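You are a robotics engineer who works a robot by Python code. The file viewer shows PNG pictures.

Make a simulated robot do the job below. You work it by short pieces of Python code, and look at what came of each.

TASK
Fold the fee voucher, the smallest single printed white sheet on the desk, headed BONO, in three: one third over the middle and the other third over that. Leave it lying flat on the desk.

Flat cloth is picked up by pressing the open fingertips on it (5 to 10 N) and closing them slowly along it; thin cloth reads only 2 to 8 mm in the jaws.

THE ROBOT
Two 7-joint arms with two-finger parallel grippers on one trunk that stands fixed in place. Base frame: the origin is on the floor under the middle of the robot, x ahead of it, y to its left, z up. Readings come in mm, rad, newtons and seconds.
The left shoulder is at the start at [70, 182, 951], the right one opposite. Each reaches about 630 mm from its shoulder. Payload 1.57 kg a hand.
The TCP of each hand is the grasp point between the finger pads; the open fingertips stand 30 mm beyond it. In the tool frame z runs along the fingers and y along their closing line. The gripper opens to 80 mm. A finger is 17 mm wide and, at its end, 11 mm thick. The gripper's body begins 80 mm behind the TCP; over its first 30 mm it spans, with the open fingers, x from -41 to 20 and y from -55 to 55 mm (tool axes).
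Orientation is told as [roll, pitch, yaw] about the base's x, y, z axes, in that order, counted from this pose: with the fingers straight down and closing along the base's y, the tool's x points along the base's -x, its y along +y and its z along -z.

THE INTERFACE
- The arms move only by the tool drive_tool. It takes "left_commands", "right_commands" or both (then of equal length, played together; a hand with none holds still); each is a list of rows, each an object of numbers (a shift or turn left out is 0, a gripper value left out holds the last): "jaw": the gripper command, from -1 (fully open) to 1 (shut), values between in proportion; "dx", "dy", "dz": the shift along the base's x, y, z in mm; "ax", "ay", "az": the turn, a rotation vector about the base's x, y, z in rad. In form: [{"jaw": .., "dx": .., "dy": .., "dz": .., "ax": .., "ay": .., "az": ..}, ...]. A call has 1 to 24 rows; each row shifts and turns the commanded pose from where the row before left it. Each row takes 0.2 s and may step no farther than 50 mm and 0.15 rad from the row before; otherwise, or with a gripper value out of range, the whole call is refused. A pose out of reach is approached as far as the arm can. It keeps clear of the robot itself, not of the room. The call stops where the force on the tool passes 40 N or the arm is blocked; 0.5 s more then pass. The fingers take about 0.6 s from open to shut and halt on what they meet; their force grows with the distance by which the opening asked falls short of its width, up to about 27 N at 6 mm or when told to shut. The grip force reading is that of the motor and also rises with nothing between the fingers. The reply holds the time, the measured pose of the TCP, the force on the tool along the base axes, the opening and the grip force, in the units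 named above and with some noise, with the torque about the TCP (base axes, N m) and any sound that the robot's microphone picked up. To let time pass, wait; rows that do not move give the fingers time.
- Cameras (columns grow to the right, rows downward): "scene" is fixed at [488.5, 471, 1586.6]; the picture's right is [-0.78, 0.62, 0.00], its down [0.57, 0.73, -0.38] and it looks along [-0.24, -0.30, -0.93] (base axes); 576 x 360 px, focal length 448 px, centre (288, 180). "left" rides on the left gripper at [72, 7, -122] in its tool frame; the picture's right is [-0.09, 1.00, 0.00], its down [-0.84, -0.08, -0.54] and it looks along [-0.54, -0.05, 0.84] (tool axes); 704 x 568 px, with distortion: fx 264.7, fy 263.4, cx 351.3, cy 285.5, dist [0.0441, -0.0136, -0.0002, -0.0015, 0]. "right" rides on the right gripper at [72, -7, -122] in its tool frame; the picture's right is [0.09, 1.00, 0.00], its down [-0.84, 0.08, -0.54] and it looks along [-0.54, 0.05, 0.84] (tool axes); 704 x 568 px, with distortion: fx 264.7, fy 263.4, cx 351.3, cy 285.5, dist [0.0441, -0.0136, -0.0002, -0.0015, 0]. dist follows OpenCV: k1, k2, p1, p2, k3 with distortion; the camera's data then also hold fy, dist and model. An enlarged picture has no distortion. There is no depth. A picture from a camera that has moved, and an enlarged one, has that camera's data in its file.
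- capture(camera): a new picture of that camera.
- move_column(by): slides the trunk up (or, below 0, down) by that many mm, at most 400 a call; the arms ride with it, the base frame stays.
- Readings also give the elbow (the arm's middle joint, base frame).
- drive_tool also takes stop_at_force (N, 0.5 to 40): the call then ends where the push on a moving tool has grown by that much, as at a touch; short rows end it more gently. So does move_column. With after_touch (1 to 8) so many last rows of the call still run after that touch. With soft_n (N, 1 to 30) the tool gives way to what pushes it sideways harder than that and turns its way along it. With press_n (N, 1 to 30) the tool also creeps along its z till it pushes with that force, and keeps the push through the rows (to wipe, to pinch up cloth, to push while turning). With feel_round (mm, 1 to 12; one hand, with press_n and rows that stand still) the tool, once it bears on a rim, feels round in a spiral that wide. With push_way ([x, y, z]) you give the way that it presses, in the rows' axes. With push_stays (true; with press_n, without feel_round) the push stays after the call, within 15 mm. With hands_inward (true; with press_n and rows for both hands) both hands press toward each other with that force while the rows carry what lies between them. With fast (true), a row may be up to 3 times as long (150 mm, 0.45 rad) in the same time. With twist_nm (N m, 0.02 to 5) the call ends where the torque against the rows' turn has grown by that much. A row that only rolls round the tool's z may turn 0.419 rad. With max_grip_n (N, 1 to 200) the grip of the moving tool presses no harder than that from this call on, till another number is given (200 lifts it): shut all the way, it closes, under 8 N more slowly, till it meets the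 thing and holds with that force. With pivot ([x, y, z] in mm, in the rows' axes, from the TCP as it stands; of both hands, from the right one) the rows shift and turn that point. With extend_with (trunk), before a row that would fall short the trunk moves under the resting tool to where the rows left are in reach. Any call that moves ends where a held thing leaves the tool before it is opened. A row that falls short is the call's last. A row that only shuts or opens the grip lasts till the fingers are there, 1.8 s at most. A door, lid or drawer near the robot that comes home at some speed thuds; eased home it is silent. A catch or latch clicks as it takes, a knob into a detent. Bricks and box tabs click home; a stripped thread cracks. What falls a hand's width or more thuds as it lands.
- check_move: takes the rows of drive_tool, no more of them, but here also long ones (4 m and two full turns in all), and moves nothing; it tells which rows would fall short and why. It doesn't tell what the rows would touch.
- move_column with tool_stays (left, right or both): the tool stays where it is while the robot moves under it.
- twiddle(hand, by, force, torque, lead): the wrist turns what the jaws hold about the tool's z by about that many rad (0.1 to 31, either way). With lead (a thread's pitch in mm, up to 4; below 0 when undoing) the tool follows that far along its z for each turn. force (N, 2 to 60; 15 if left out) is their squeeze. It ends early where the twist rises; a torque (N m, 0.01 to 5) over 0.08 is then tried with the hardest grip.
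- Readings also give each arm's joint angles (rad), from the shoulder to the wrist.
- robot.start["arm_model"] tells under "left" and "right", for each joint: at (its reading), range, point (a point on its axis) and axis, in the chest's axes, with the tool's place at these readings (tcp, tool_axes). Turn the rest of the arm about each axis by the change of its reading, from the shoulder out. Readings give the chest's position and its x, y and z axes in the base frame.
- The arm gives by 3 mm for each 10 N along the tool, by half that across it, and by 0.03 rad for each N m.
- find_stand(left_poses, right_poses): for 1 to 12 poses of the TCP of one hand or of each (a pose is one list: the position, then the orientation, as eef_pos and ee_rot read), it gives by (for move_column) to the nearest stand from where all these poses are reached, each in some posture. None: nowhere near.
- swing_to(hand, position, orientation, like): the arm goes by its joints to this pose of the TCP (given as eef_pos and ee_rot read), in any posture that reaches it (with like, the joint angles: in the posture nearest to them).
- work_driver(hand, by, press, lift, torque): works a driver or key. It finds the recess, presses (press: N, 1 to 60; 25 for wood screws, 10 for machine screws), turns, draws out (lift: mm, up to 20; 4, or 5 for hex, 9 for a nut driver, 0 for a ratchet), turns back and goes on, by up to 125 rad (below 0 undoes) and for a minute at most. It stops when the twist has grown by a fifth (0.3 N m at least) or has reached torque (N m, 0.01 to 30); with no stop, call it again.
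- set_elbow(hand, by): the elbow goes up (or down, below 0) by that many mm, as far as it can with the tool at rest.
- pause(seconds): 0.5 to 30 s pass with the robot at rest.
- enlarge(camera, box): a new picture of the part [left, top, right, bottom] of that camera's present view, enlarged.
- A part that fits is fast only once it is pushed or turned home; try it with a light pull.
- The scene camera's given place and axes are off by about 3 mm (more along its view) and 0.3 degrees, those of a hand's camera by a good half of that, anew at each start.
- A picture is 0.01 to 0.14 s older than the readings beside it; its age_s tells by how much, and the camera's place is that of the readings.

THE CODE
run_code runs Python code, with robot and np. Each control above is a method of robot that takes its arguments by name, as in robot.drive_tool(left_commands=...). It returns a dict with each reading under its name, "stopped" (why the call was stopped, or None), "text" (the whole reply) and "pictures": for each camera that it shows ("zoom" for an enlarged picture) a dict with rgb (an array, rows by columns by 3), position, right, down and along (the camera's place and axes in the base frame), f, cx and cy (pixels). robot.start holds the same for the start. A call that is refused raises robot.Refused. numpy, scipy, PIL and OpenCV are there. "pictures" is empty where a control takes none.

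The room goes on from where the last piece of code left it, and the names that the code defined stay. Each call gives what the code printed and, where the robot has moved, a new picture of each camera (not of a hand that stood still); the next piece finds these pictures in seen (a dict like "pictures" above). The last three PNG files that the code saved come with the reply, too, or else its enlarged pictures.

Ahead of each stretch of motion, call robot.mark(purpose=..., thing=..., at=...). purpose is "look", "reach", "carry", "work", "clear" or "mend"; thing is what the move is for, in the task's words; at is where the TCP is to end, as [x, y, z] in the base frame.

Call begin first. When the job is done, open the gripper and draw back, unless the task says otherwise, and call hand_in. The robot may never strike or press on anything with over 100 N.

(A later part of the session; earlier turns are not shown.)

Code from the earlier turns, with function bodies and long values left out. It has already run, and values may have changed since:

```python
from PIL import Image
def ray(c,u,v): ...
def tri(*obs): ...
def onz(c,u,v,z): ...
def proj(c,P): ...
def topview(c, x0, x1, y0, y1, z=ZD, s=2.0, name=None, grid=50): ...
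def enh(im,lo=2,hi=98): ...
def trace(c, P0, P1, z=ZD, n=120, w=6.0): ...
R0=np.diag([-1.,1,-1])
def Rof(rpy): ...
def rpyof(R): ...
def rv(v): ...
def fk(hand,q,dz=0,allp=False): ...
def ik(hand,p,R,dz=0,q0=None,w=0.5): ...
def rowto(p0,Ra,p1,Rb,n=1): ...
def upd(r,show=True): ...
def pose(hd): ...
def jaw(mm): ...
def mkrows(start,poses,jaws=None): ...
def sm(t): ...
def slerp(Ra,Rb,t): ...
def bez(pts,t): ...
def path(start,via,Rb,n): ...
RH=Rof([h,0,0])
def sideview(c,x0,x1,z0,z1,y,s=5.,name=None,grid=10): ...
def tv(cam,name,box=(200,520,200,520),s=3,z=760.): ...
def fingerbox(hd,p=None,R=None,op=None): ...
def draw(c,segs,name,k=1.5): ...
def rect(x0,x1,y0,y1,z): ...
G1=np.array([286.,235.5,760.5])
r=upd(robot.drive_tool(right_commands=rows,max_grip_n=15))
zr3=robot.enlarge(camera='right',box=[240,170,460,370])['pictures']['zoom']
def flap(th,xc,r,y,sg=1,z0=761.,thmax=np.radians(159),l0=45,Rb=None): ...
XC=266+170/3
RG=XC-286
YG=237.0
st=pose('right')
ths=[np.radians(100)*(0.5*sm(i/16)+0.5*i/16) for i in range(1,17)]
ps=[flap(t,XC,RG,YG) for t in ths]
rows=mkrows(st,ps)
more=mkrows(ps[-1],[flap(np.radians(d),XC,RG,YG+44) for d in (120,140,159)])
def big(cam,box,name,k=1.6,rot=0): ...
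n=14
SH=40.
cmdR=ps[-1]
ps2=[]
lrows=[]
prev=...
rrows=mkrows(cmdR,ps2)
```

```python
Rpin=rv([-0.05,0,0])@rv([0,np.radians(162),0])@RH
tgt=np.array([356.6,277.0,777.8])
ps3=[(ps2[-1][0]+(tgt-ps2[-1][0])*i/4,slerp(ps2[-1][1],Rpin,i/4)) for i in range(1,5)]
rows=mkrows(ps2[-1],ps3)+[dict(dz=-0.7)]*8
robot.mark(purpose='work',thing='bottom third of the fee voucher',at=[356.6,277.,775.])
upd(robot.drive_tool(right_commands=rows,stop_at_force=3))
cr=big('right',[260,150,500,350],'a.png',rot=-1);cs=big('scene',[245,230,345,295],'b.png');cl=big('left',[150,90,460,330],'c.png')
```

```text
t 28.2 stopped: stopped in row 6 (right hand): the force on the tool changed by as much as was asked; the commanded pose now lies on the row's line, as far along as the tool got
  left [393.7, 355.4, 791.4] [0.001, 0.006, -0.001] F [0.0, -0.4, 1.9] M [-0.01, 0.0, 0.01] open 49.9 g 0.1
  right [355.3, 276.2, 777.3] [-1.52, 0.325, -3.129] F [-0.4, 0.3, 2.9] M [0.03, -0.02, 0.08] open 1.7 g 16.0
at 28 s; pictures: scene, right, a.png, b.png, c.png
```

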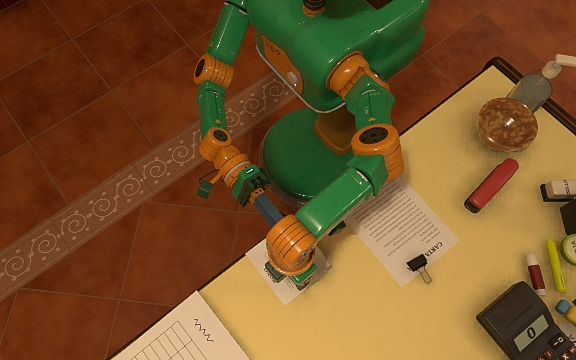

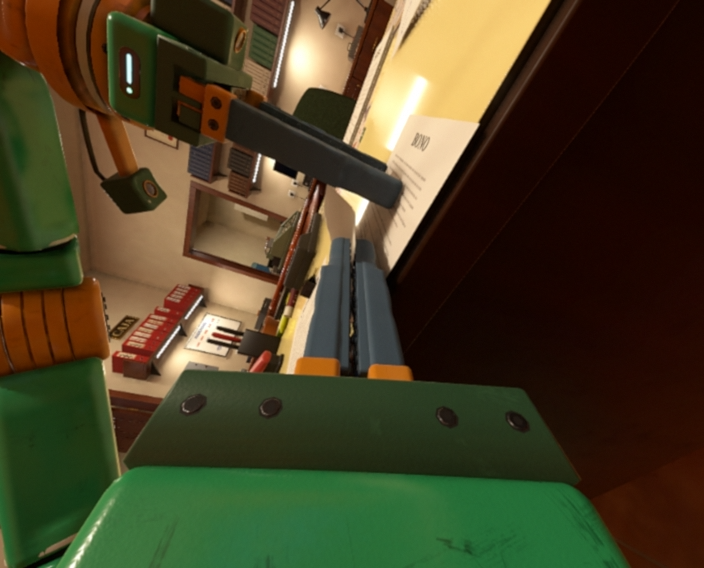

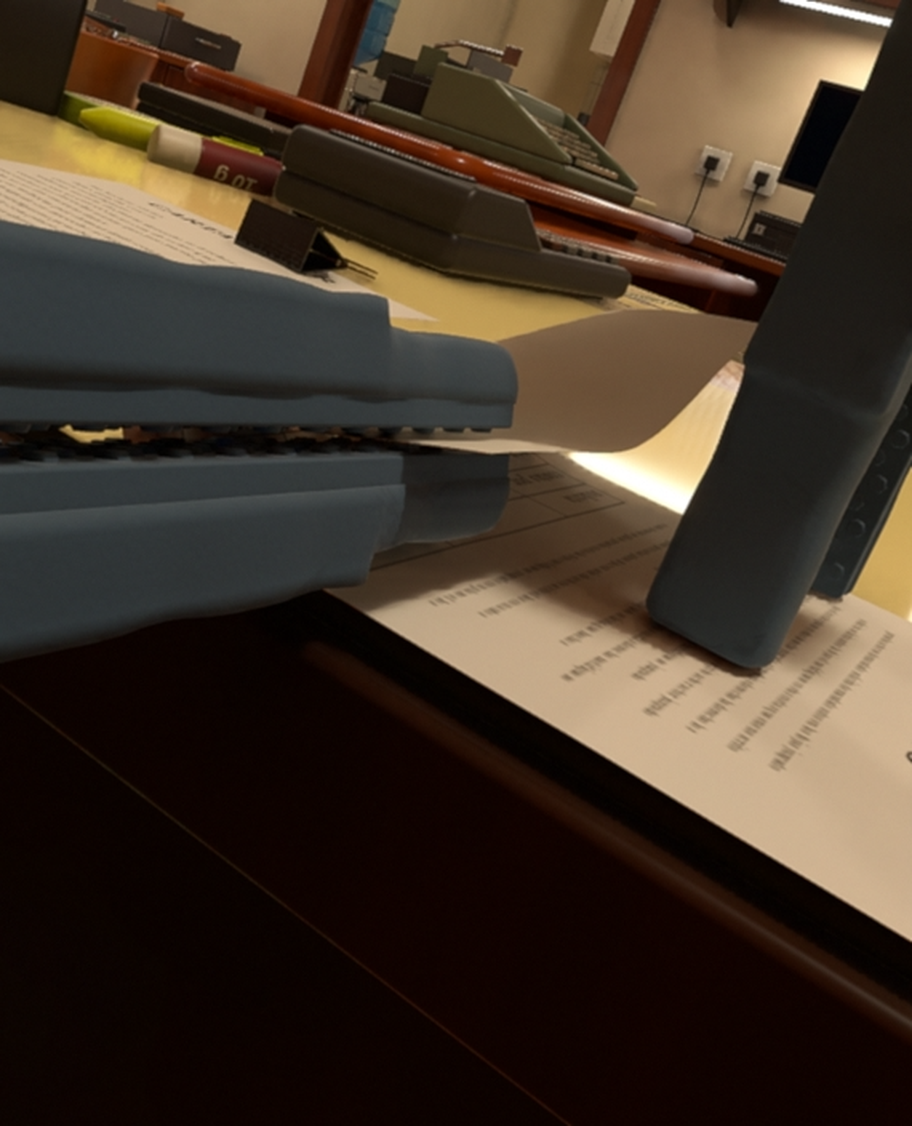

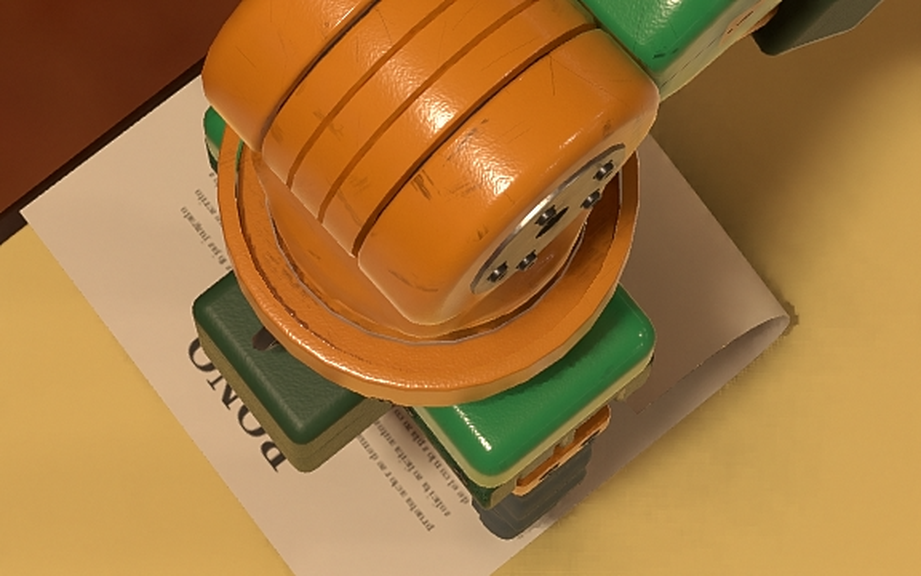

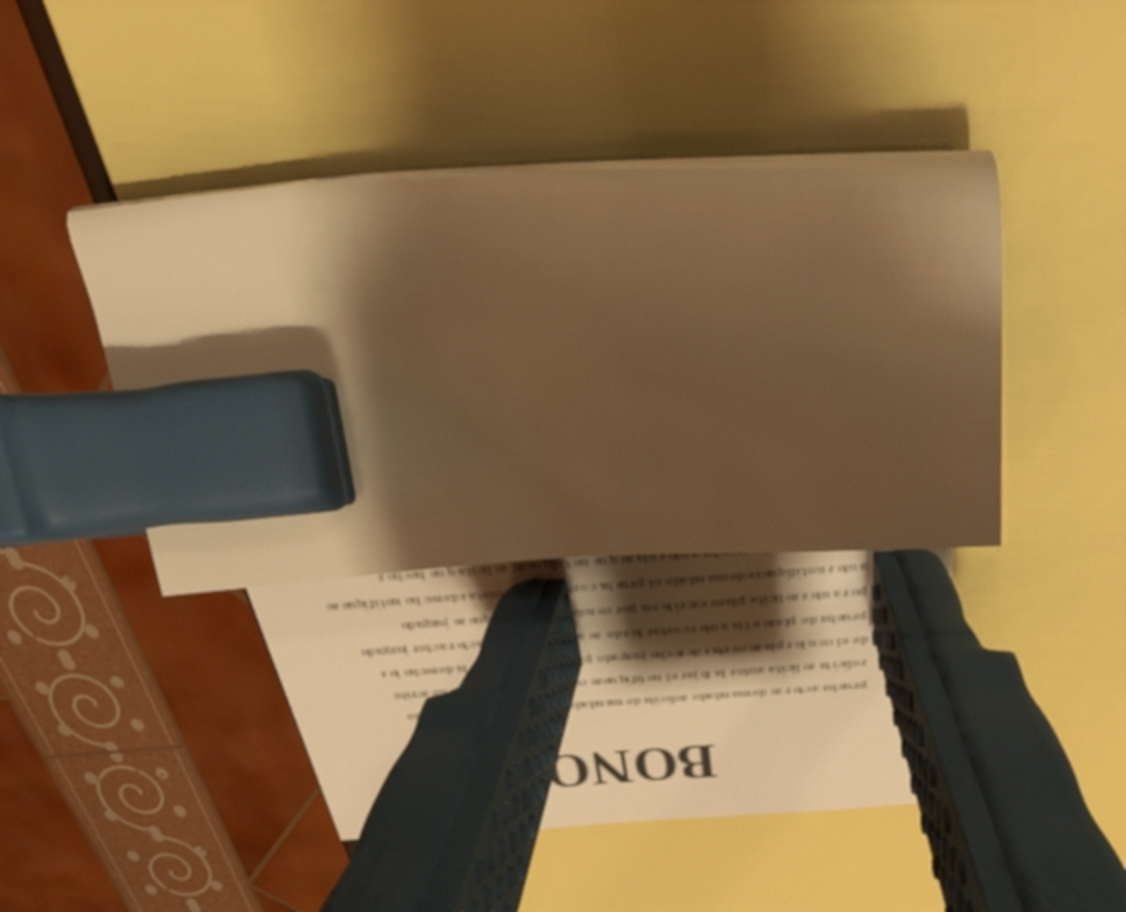

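```python
r=robot.capture(camera='right');print(r.keys());print(r['text'])
r=upd(robot.pause(seconds=0.5));print(r['text'])
cr=big('right',[320,205,438,300],'a.png',rot=-1)
# flap corners
print('far corner',tri((cl,1000/1.6,545/1.6),(cs,622/1.6,420/1.6)))
pr,Rr=pose('right')
o,d=ray(cl,162/1.6,596/1.6);nrm=Rr[:,1];pp=o+d*((pr-o)@nrm)/(d@nrm);print('near corner',pp,Rr.T@(pp-pr))
print('B',onz(cs,20/1.6,208/1.6,760),onz(cl,342/1.6,840/1.6,760))
```

```text
dict_keys(['stopped', 'text', 'taken', 'pictures'])
taken
t 28.7 stopped: None
  left [393.7, 355.5, 791.4] [0.001, 0.006, 0.0] F [-0.1, -0.9, 1.4] M [-0.02, 0.03, -0.03] open 49.9 g 0.0
  right [355.4, 276.0, 777.3] [-1.51, 0.314, -3.128] F [-0.5, -0.1, 3.1] M [0.05, -0.01, 0.0] open 1.7 g 16.4
time_s: 28.7
left_eef_pos: [393.7, 355.5, 791.4]
left_ee_rot: [0.001, 0.006, 0.0]
left_wrist_force: [-0.1, -0.9, 1.4]
left_mean force: [-0.56, -0.3, 1.24]
left_moment: [-0.02, 0.03, -0.03]
left_opening: 49.9
left_gripper_force: 0.0
left_joint angles: [-0.728, 2.384, 0.623, 0.942, 2.192, -1.698, -0.063]
left_elbow: [196.0, 321.9, 962.7]
right_eef_pos: [355.4, 276.0, 777.3]
right_ee_rot: [-1.51, 0.314, -3.128]
right_wrist_force: [-0.5, -0.1, 3.1]
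right_mean force: [-0.46, 0.64, 1.75]
right_moment: [0.05, -0.01, 0.0]
right_opening: 1.7
right_gripper_force: 16.4
right_joint angles: [0.984, -0.283, -0.993, 1.112, -1.456, 0.592, 0.321]
right_elbow: [245.4, -104.6, 746.8]
trunk travel left (down, up): [-489.0, 451.0]
chest position: [1.7, 2.4, 851.4]
chest axes: [[1.0, 0.0001, -0.0022], [-0.0001, 1.0, -0.0021], [0.0022, 0.0021, 1.0]]
far corner (array([368.27, 389.49, 803.68]), [0.0, 0.0])
near corner [373.71 273.5  783.41] [19.27 -0.   -2.75]
B [432.88 271.87 760.  ] [438.49 272.28 760.  ]
at 29 s; pictures: scene, a.png
```

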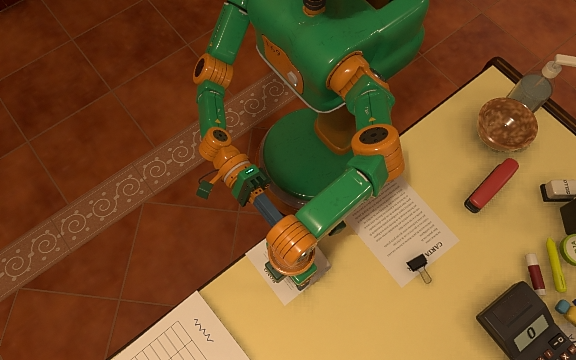

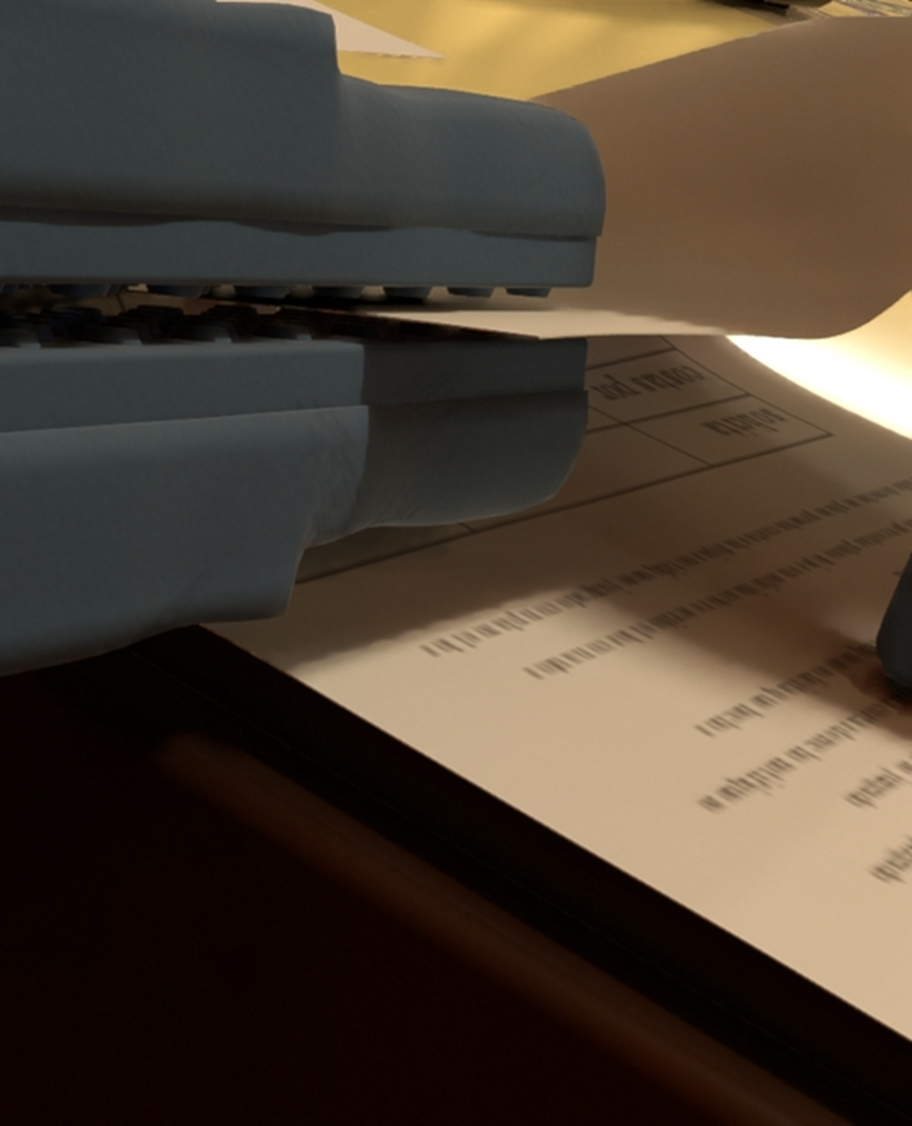

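```python
cr=robot.enlarge(camera='right',box=[290,170,420,275])['pictures']['zoom']
sideview(cr,290,400,750,820,391,s=10,name='a.png',grid=10);
```

```text
at 29 s; pictures: a.png
```

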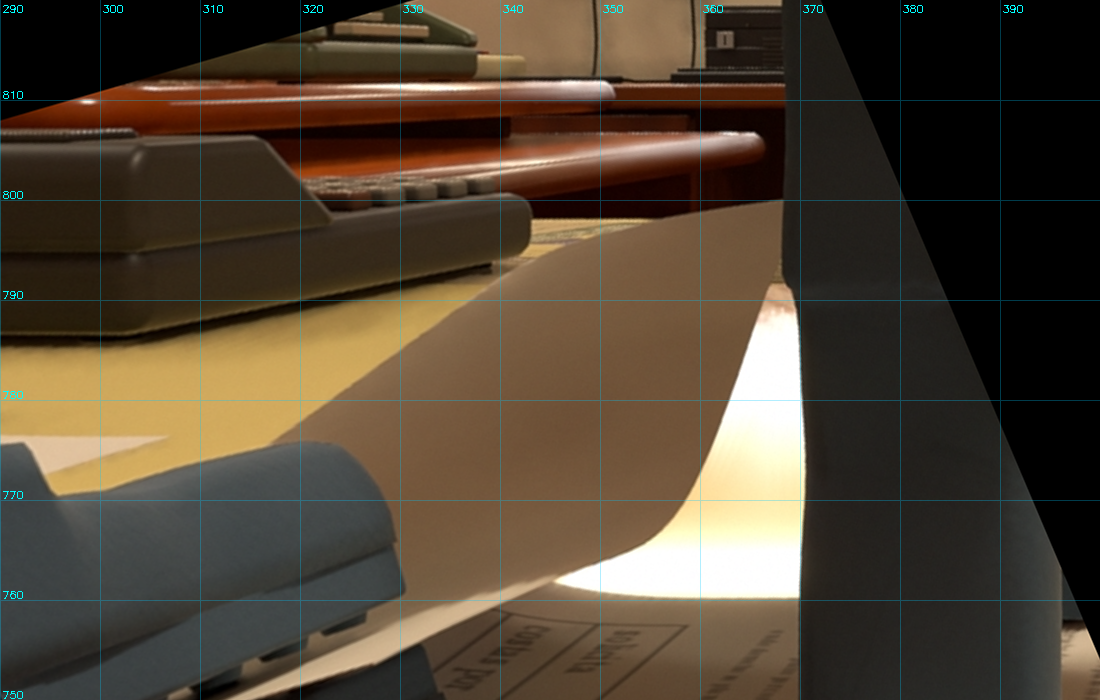

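```python
from scipy.interpolate import CubicSpline, PchipInterpolator
def spl(start,pts,n,Rb=None):
    Q=np.array([start[0]]+[np.array(p,float) for p in pts]);d=np.r_[0,np.cumsum(np.linalg.norm(np.diff(Q,axis=0),axis=1))]
    f=PchipInterpolator(d/d[-1],Q)
    Rb=start[1] if Rb is None else Rb
    return [(f(0.7*sm(i/n)+0.3*i/n),slerp(start[1],Rb,sm(i/n))) for i in range(1,n+1)]
robot.mark(purpose='work',thing='first crease of the fee voucher',at=[327.,312.,793.])
st=pose('left')
n=16
lrows=mkrows(st,spl(st,[[393,354,822],[376,344,843],[338,320,840],[323,312,820]],n,R0))
rrows=[dict(dz=-0.8)]+[{}]*(n-1)
print(robot.check_move(left_commands=lrows,right_commands=rrows)['text'])
upd(robot.drive_tool(left_commands=lrows,right_commands=rrows))
cr=big('right',[240,130,500,350],'a.png',rot=-1);cs=big('scene',[245,225,355,300],'b.png')
```

```text
every row is in reach
t 32.2 stopped: None
  left [322.0, 312.1, 820.5] [-0.003, -0.006, 0.0] F [0.2, 0.0, 0.5] M [0.0, -0.01, 0.02] open 49.9 g 0.1
  right [355.0, 275.9, 777.3] [-1.51, 0.314, -3.127] F [0.2, 0.0, 2.9] M [0.01, -0.02, 0.0] open 1.7 g 15.8
at 32 s; pictures: scene, left, a.png, b.png
```

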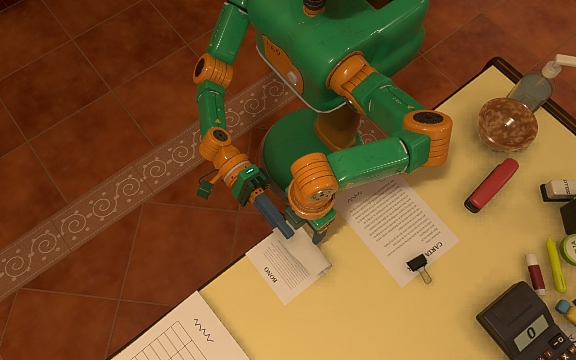

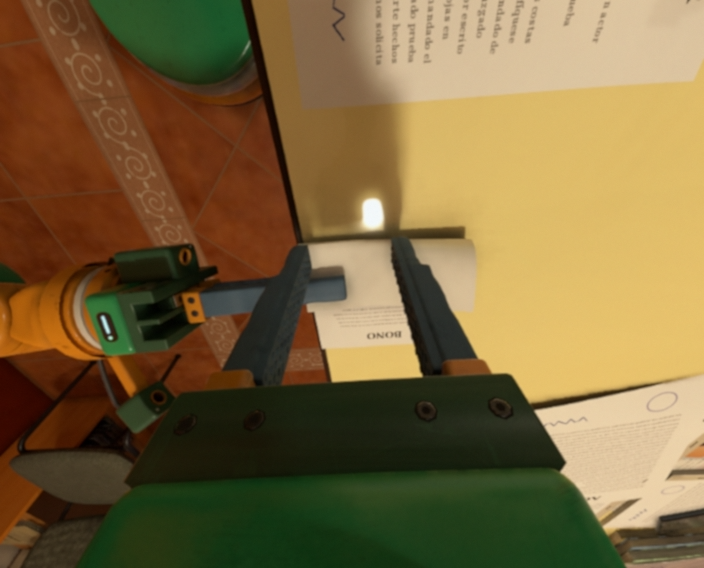

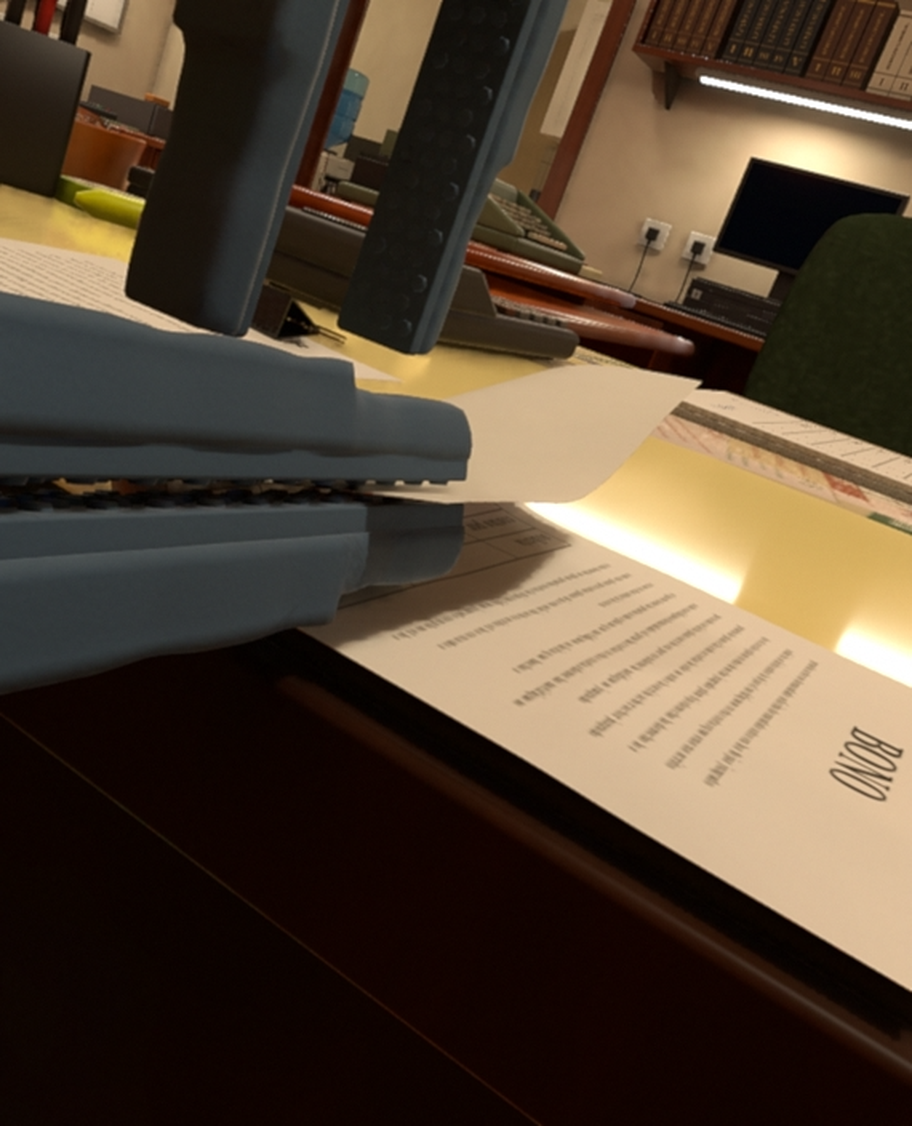

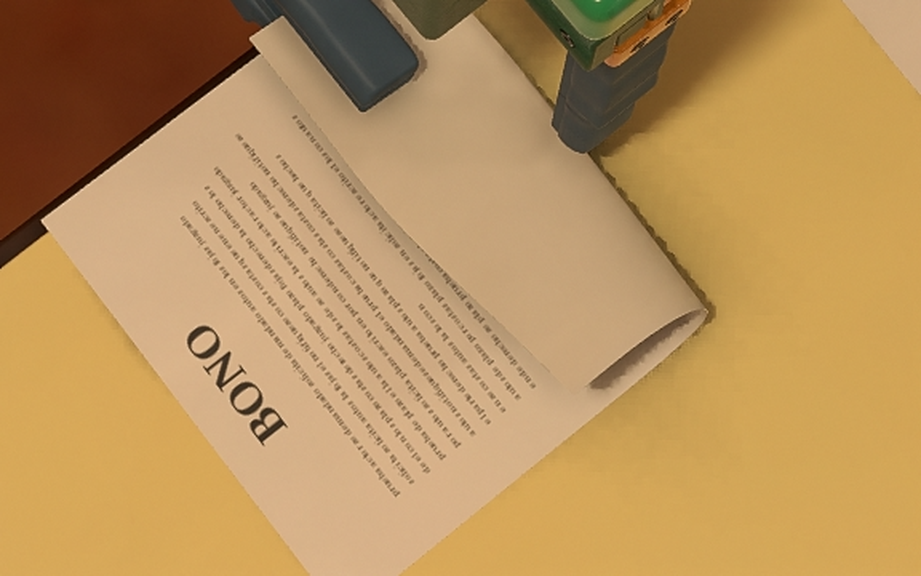

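```python
rows=[dict(dx=0.6,dy=0.3,dz=-5)]*2+[dict(dx=1.0,dz=-3.5)]*4+[dict(dz=-1.0)]*11
upd(robot.drive_tool(left_commands=rows,stop_at_force=16))
cr=big('right',[240,130,500,350],'a.png',rot=-1);cs=big('scene',[245,225,355,300],'b.png');cl=big('left',[260,180,510,380],'c.png')
```

```text
t 36.2 stopped: stopped in row 17 (left hand): the force on the tool changed by as much as was asked; the commanded pose now lies on the row's line, as far along as the tool got
  left [328.0, 312.7, 794.2] [-0.007, -0.01, 0.001] F [1.0, -1.3, 5.0] M [-0.15, -0.11, -0.01] open 49.8 g 0.0
  right [354.9, 276.8, 777.4] [-1.512, 0.317, -3.124] F [-0.9, 1.0, 1.0] M [-0.01, -0.06, -0.03] open 1.8 g 16.0
at 36 s; pictures: scene, left, a.png, b.png, c.png
```

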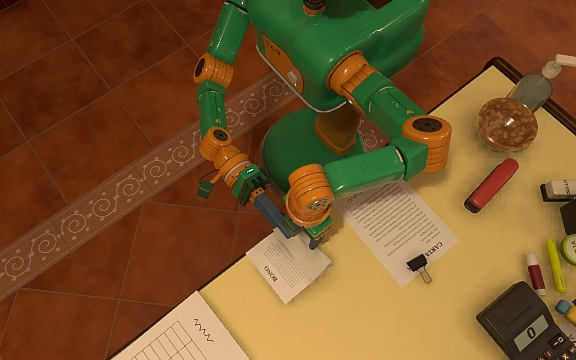

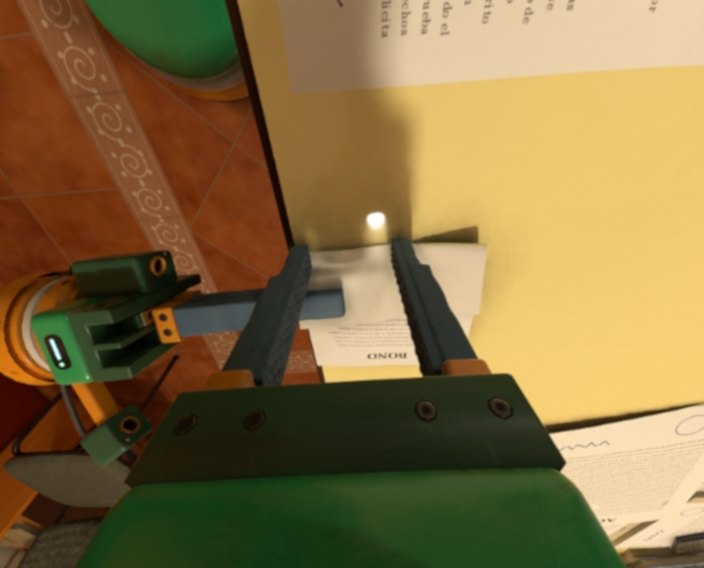

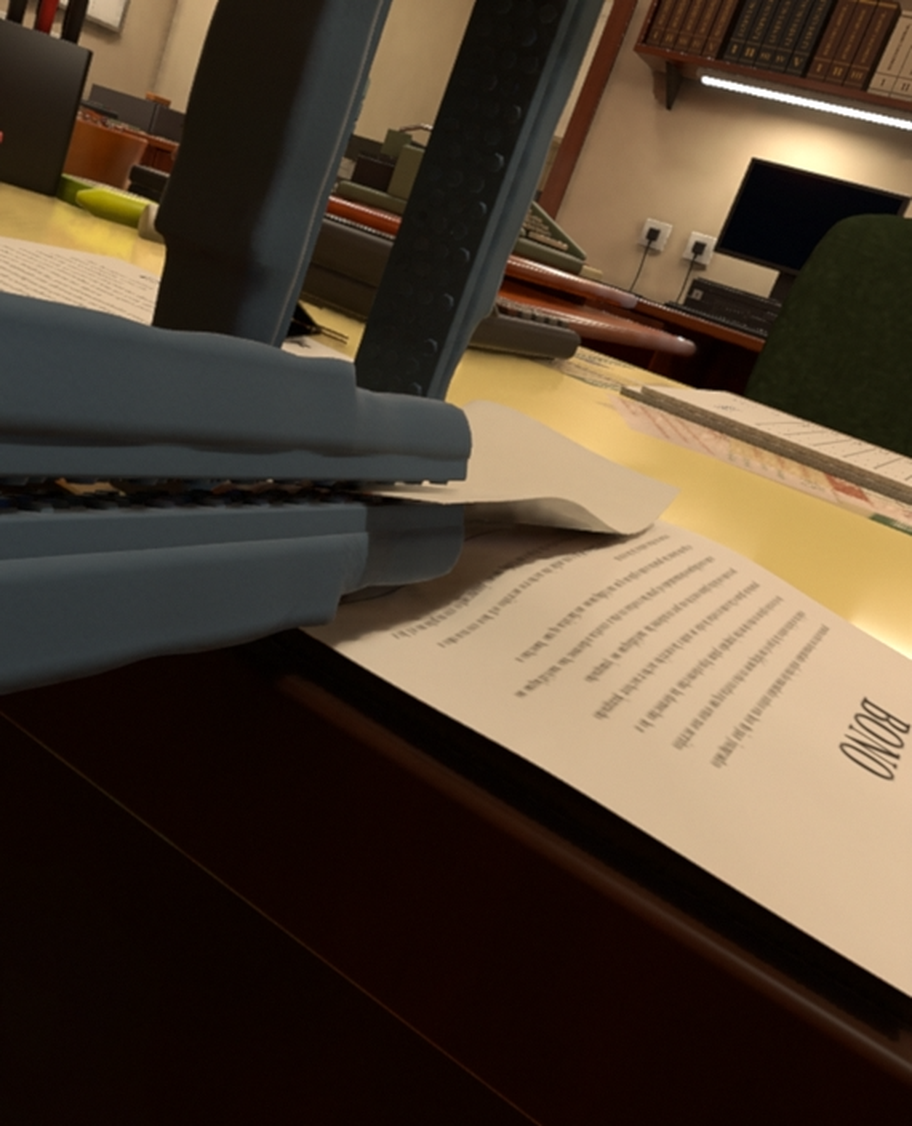

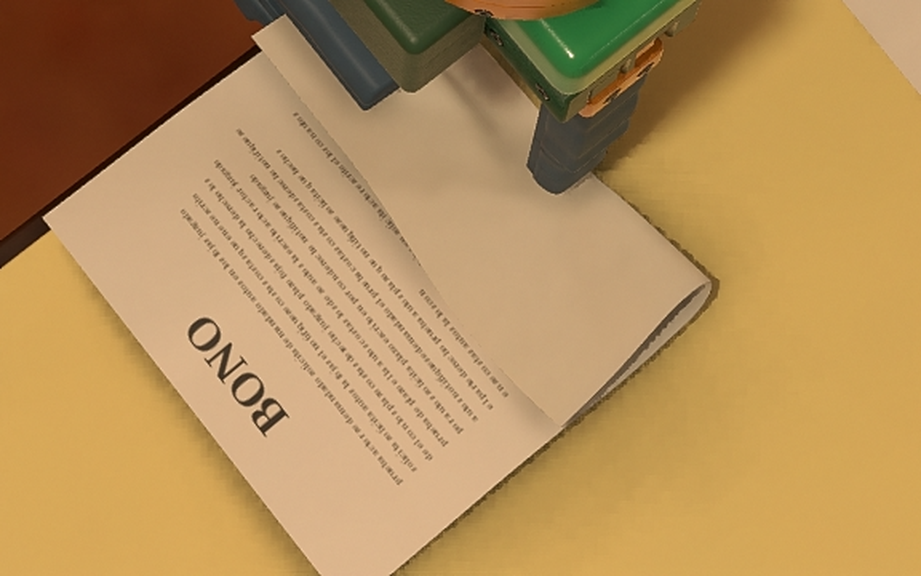

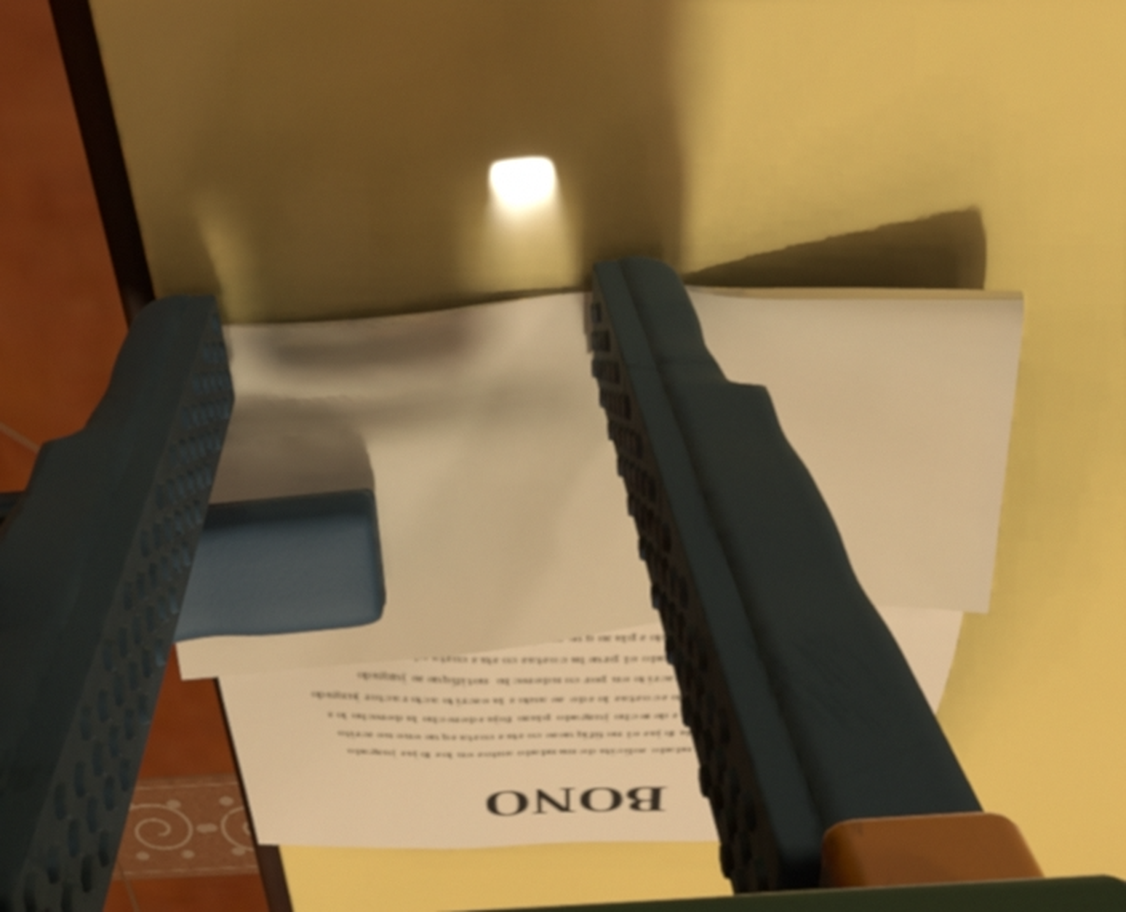

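```python
robot.mark(purpose='work',thing='first crease of the fee voucher',at=[328.,333.,793.])
st=pose('left')
rows=mkrows(st,spl(st,[[327,314,808],[326,324,817],[326,332,816]],6,R0))
upd(robot.drive_tool(left_commands=rows))
cr=big('right',[240,130,500,350],'a.png',rot=-1,k=1.3);cs=big('scene',[245,225,355,300],'b.png');cl=big('left',[260,180,510,380],'c.png')
```

```text
t 37.9 stopped: None
  left [326.3, 331.7, 813.2] [-0.001, 0.007, 0.001] F [-0.6, -0.1, 0.2] M [0.03, -0.03, -0.04] open 49.9 g 0.0
  right [355.3, 277.0, 777.6] [-1.512, 0.315, -3.124] F [0.3, -0.5, 4.1] M [0.02, 0.0, -0.03] open 1.7 g 15.9
at 38 s; pictures: scene, left, a.png, b.png, c.png
```

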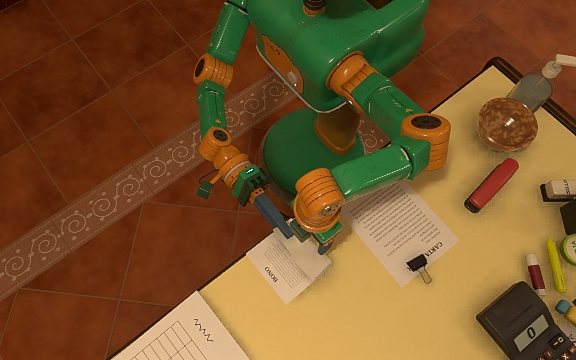

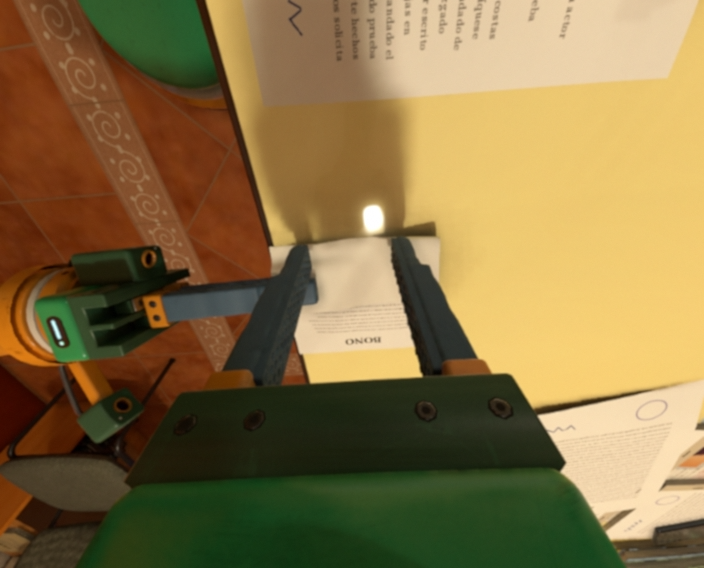

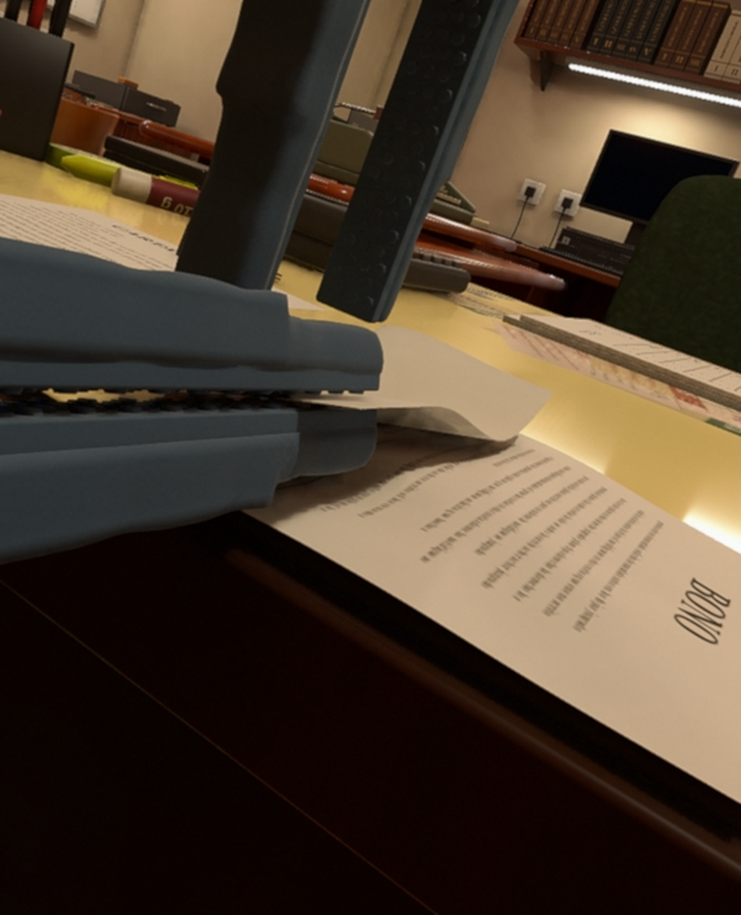

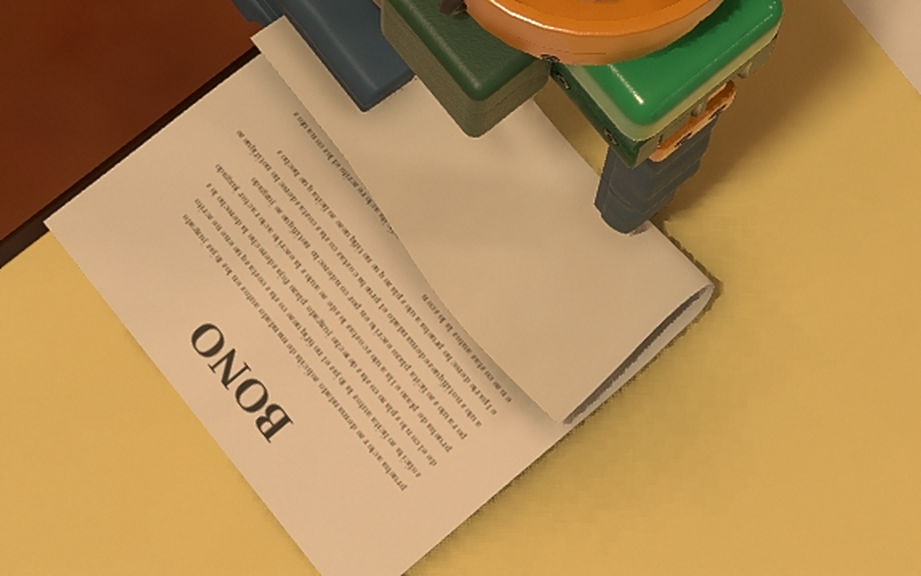

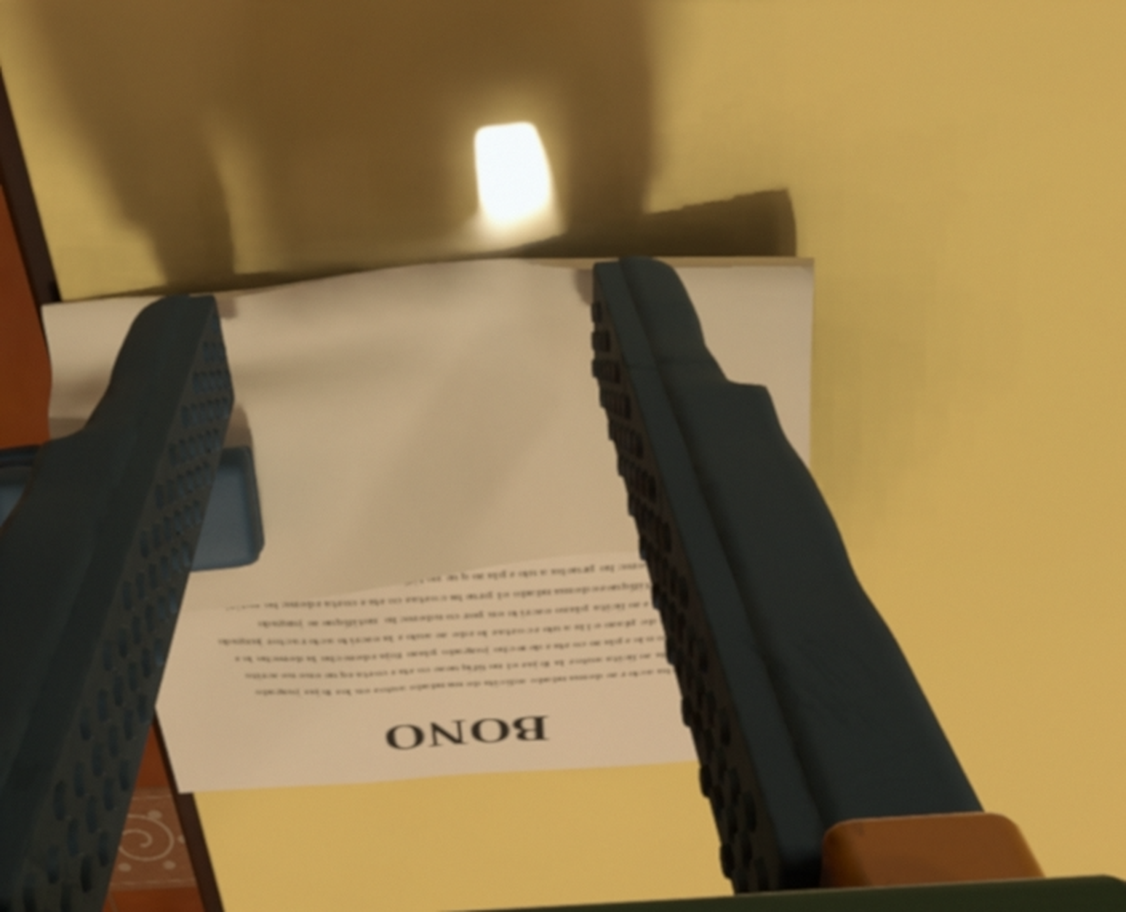

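```python
rows=[dict(dx=0.3,dz=-4.5)]*4+[dict(dz=-1.0)]*12
upd(robot.drive_tool(left_commands=rows,stop_at_force=16))
cr=big('right',[240,130,500,350],'a.png',rot=-1,k=1.3);cs=big('scene',[245,225,355,300],'b.png');cl=big('left',[240,180,490,380],'c.png')
```

```text
t 41.5 stopped: stopped in row 15 (left hand): the force on the tool changed by as much as was asked; the commanded pose now lies on the row's line, as far along as the tool got
  left [327.6, 332.3, 793.0] [-0.005, -0.001, 0.005] F [1.1, -0.8, 3.8] M [-0.12, -0.06, 0.01] open 50.3 g 0.9
  right [354.8, 276.8, 777.5] [-1.508, 0.321, -3.123] F [-2.0, 0.1, 1.6] M [-0.04, -0.01, 0.02] open 1.8 g 16.3
at 41 s; pictures: scene, left, a.png, b.png, c.png
```

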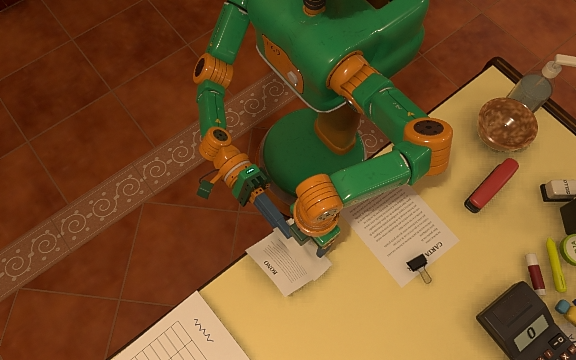

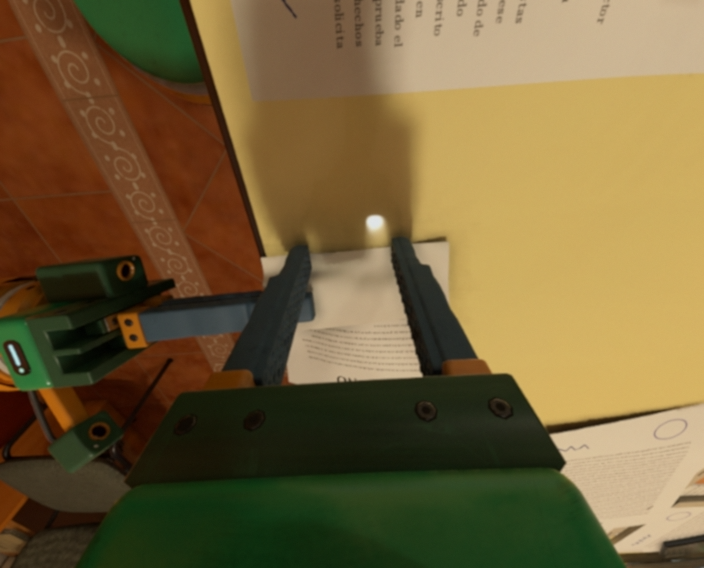

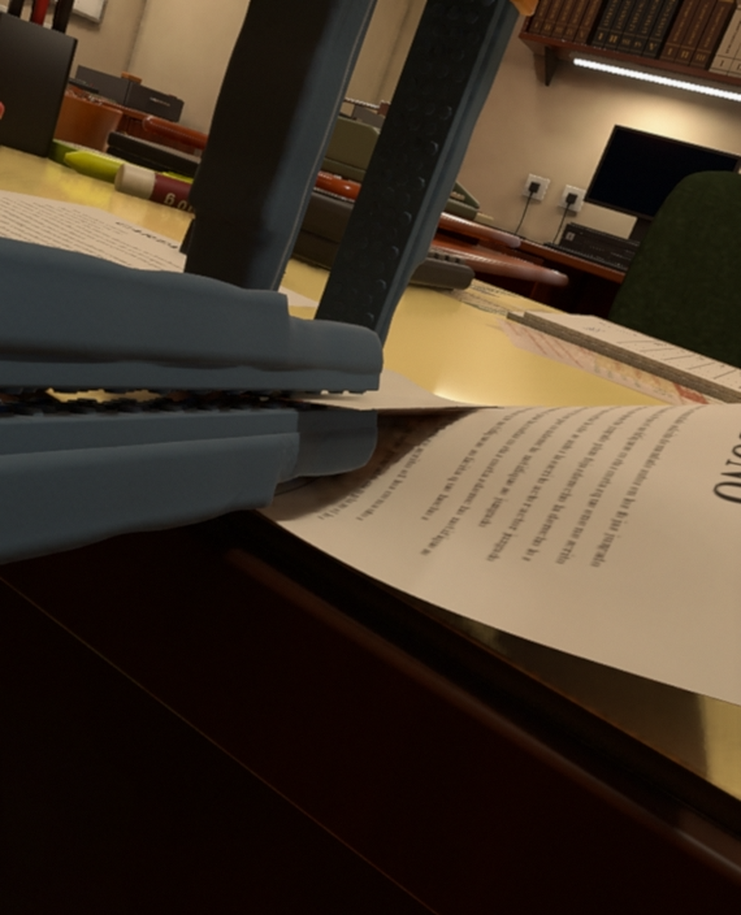

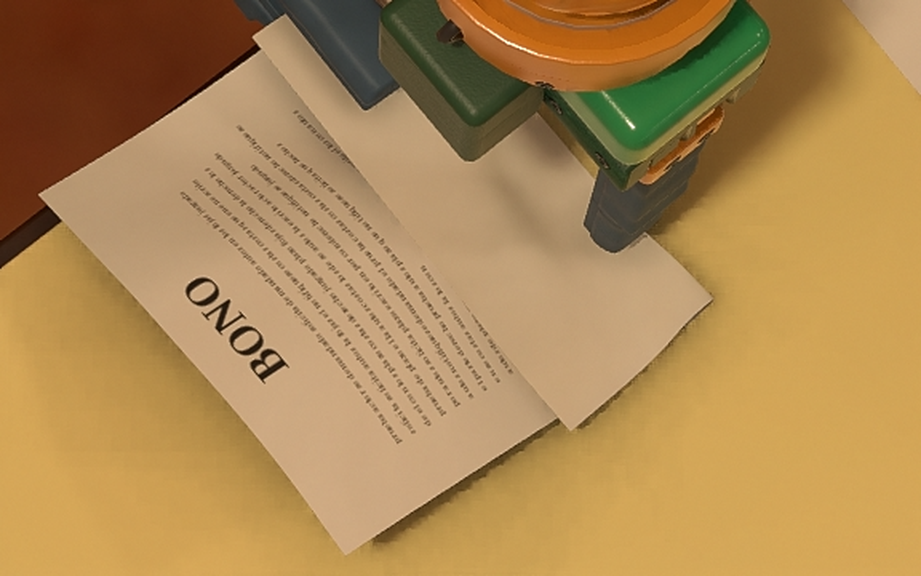

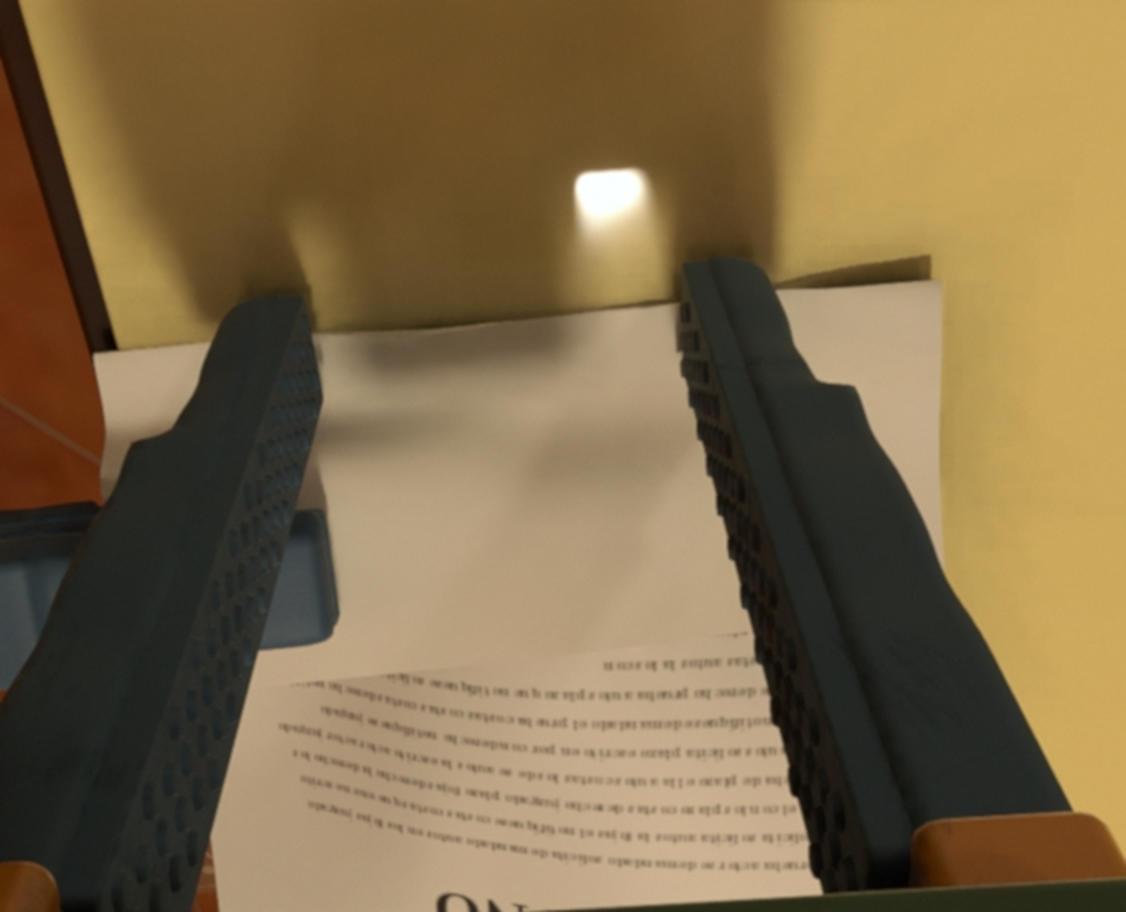

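```python
RH2=rv([0,np.pi,0])@RH
robot.mark(purpose='clear',thing='fee voucher',at=[364.,188.,765.])
p,R=pose('right')
st=(p-[0,0,0.8],R)
pre=[(p+[0,0,2.0],R),(p+[0,0,3.5],R),(p+[0,0,4],R),(p+[0,-1,4],R)]
out=spl(pre[-1],[p+[0,-25,5],p+[0,-45,5],[360,208,774],[364,188,765]],14)
out=[(q,slerp(R,RH2,sm((240-q[1])/52))) for q,_ in out]
rows=mkrows(st,pre+out,[None,jaw(7),None,None]+[jaw(7) if q[1]>228 else jaw(36) for q,_ in out])
print(robot.check_move(right_commands=rows)['text'])
upd(robot.drive_tool(right_commands=rows))
cr=big('right',[240,130,500,350],'a.png',rot=-1,k=1.6);cs=big('scene',[240,220,355,305],'b.png');cl=big('left',[240,180,490,380],'c.png')
```

```text
every row is in reach
t 45.4 stopped: None
  left [325.8, 331.0, 792.0] [0.005, 0.008, -0.002] F [0.2, 0.7, 1.9] M [-0.03, -0.01, 0.0] open 50.1 g 0.0
  right [364.0, 187.8, 765.2] [-1.57, -0.002, -3.141] F [0.4, 0.1, -0.5] M [0.01, -0.02, -0.04] open 36.4 g 0.0
at 45 s; pictures: scene, right, a.png, b.png, c.png
```

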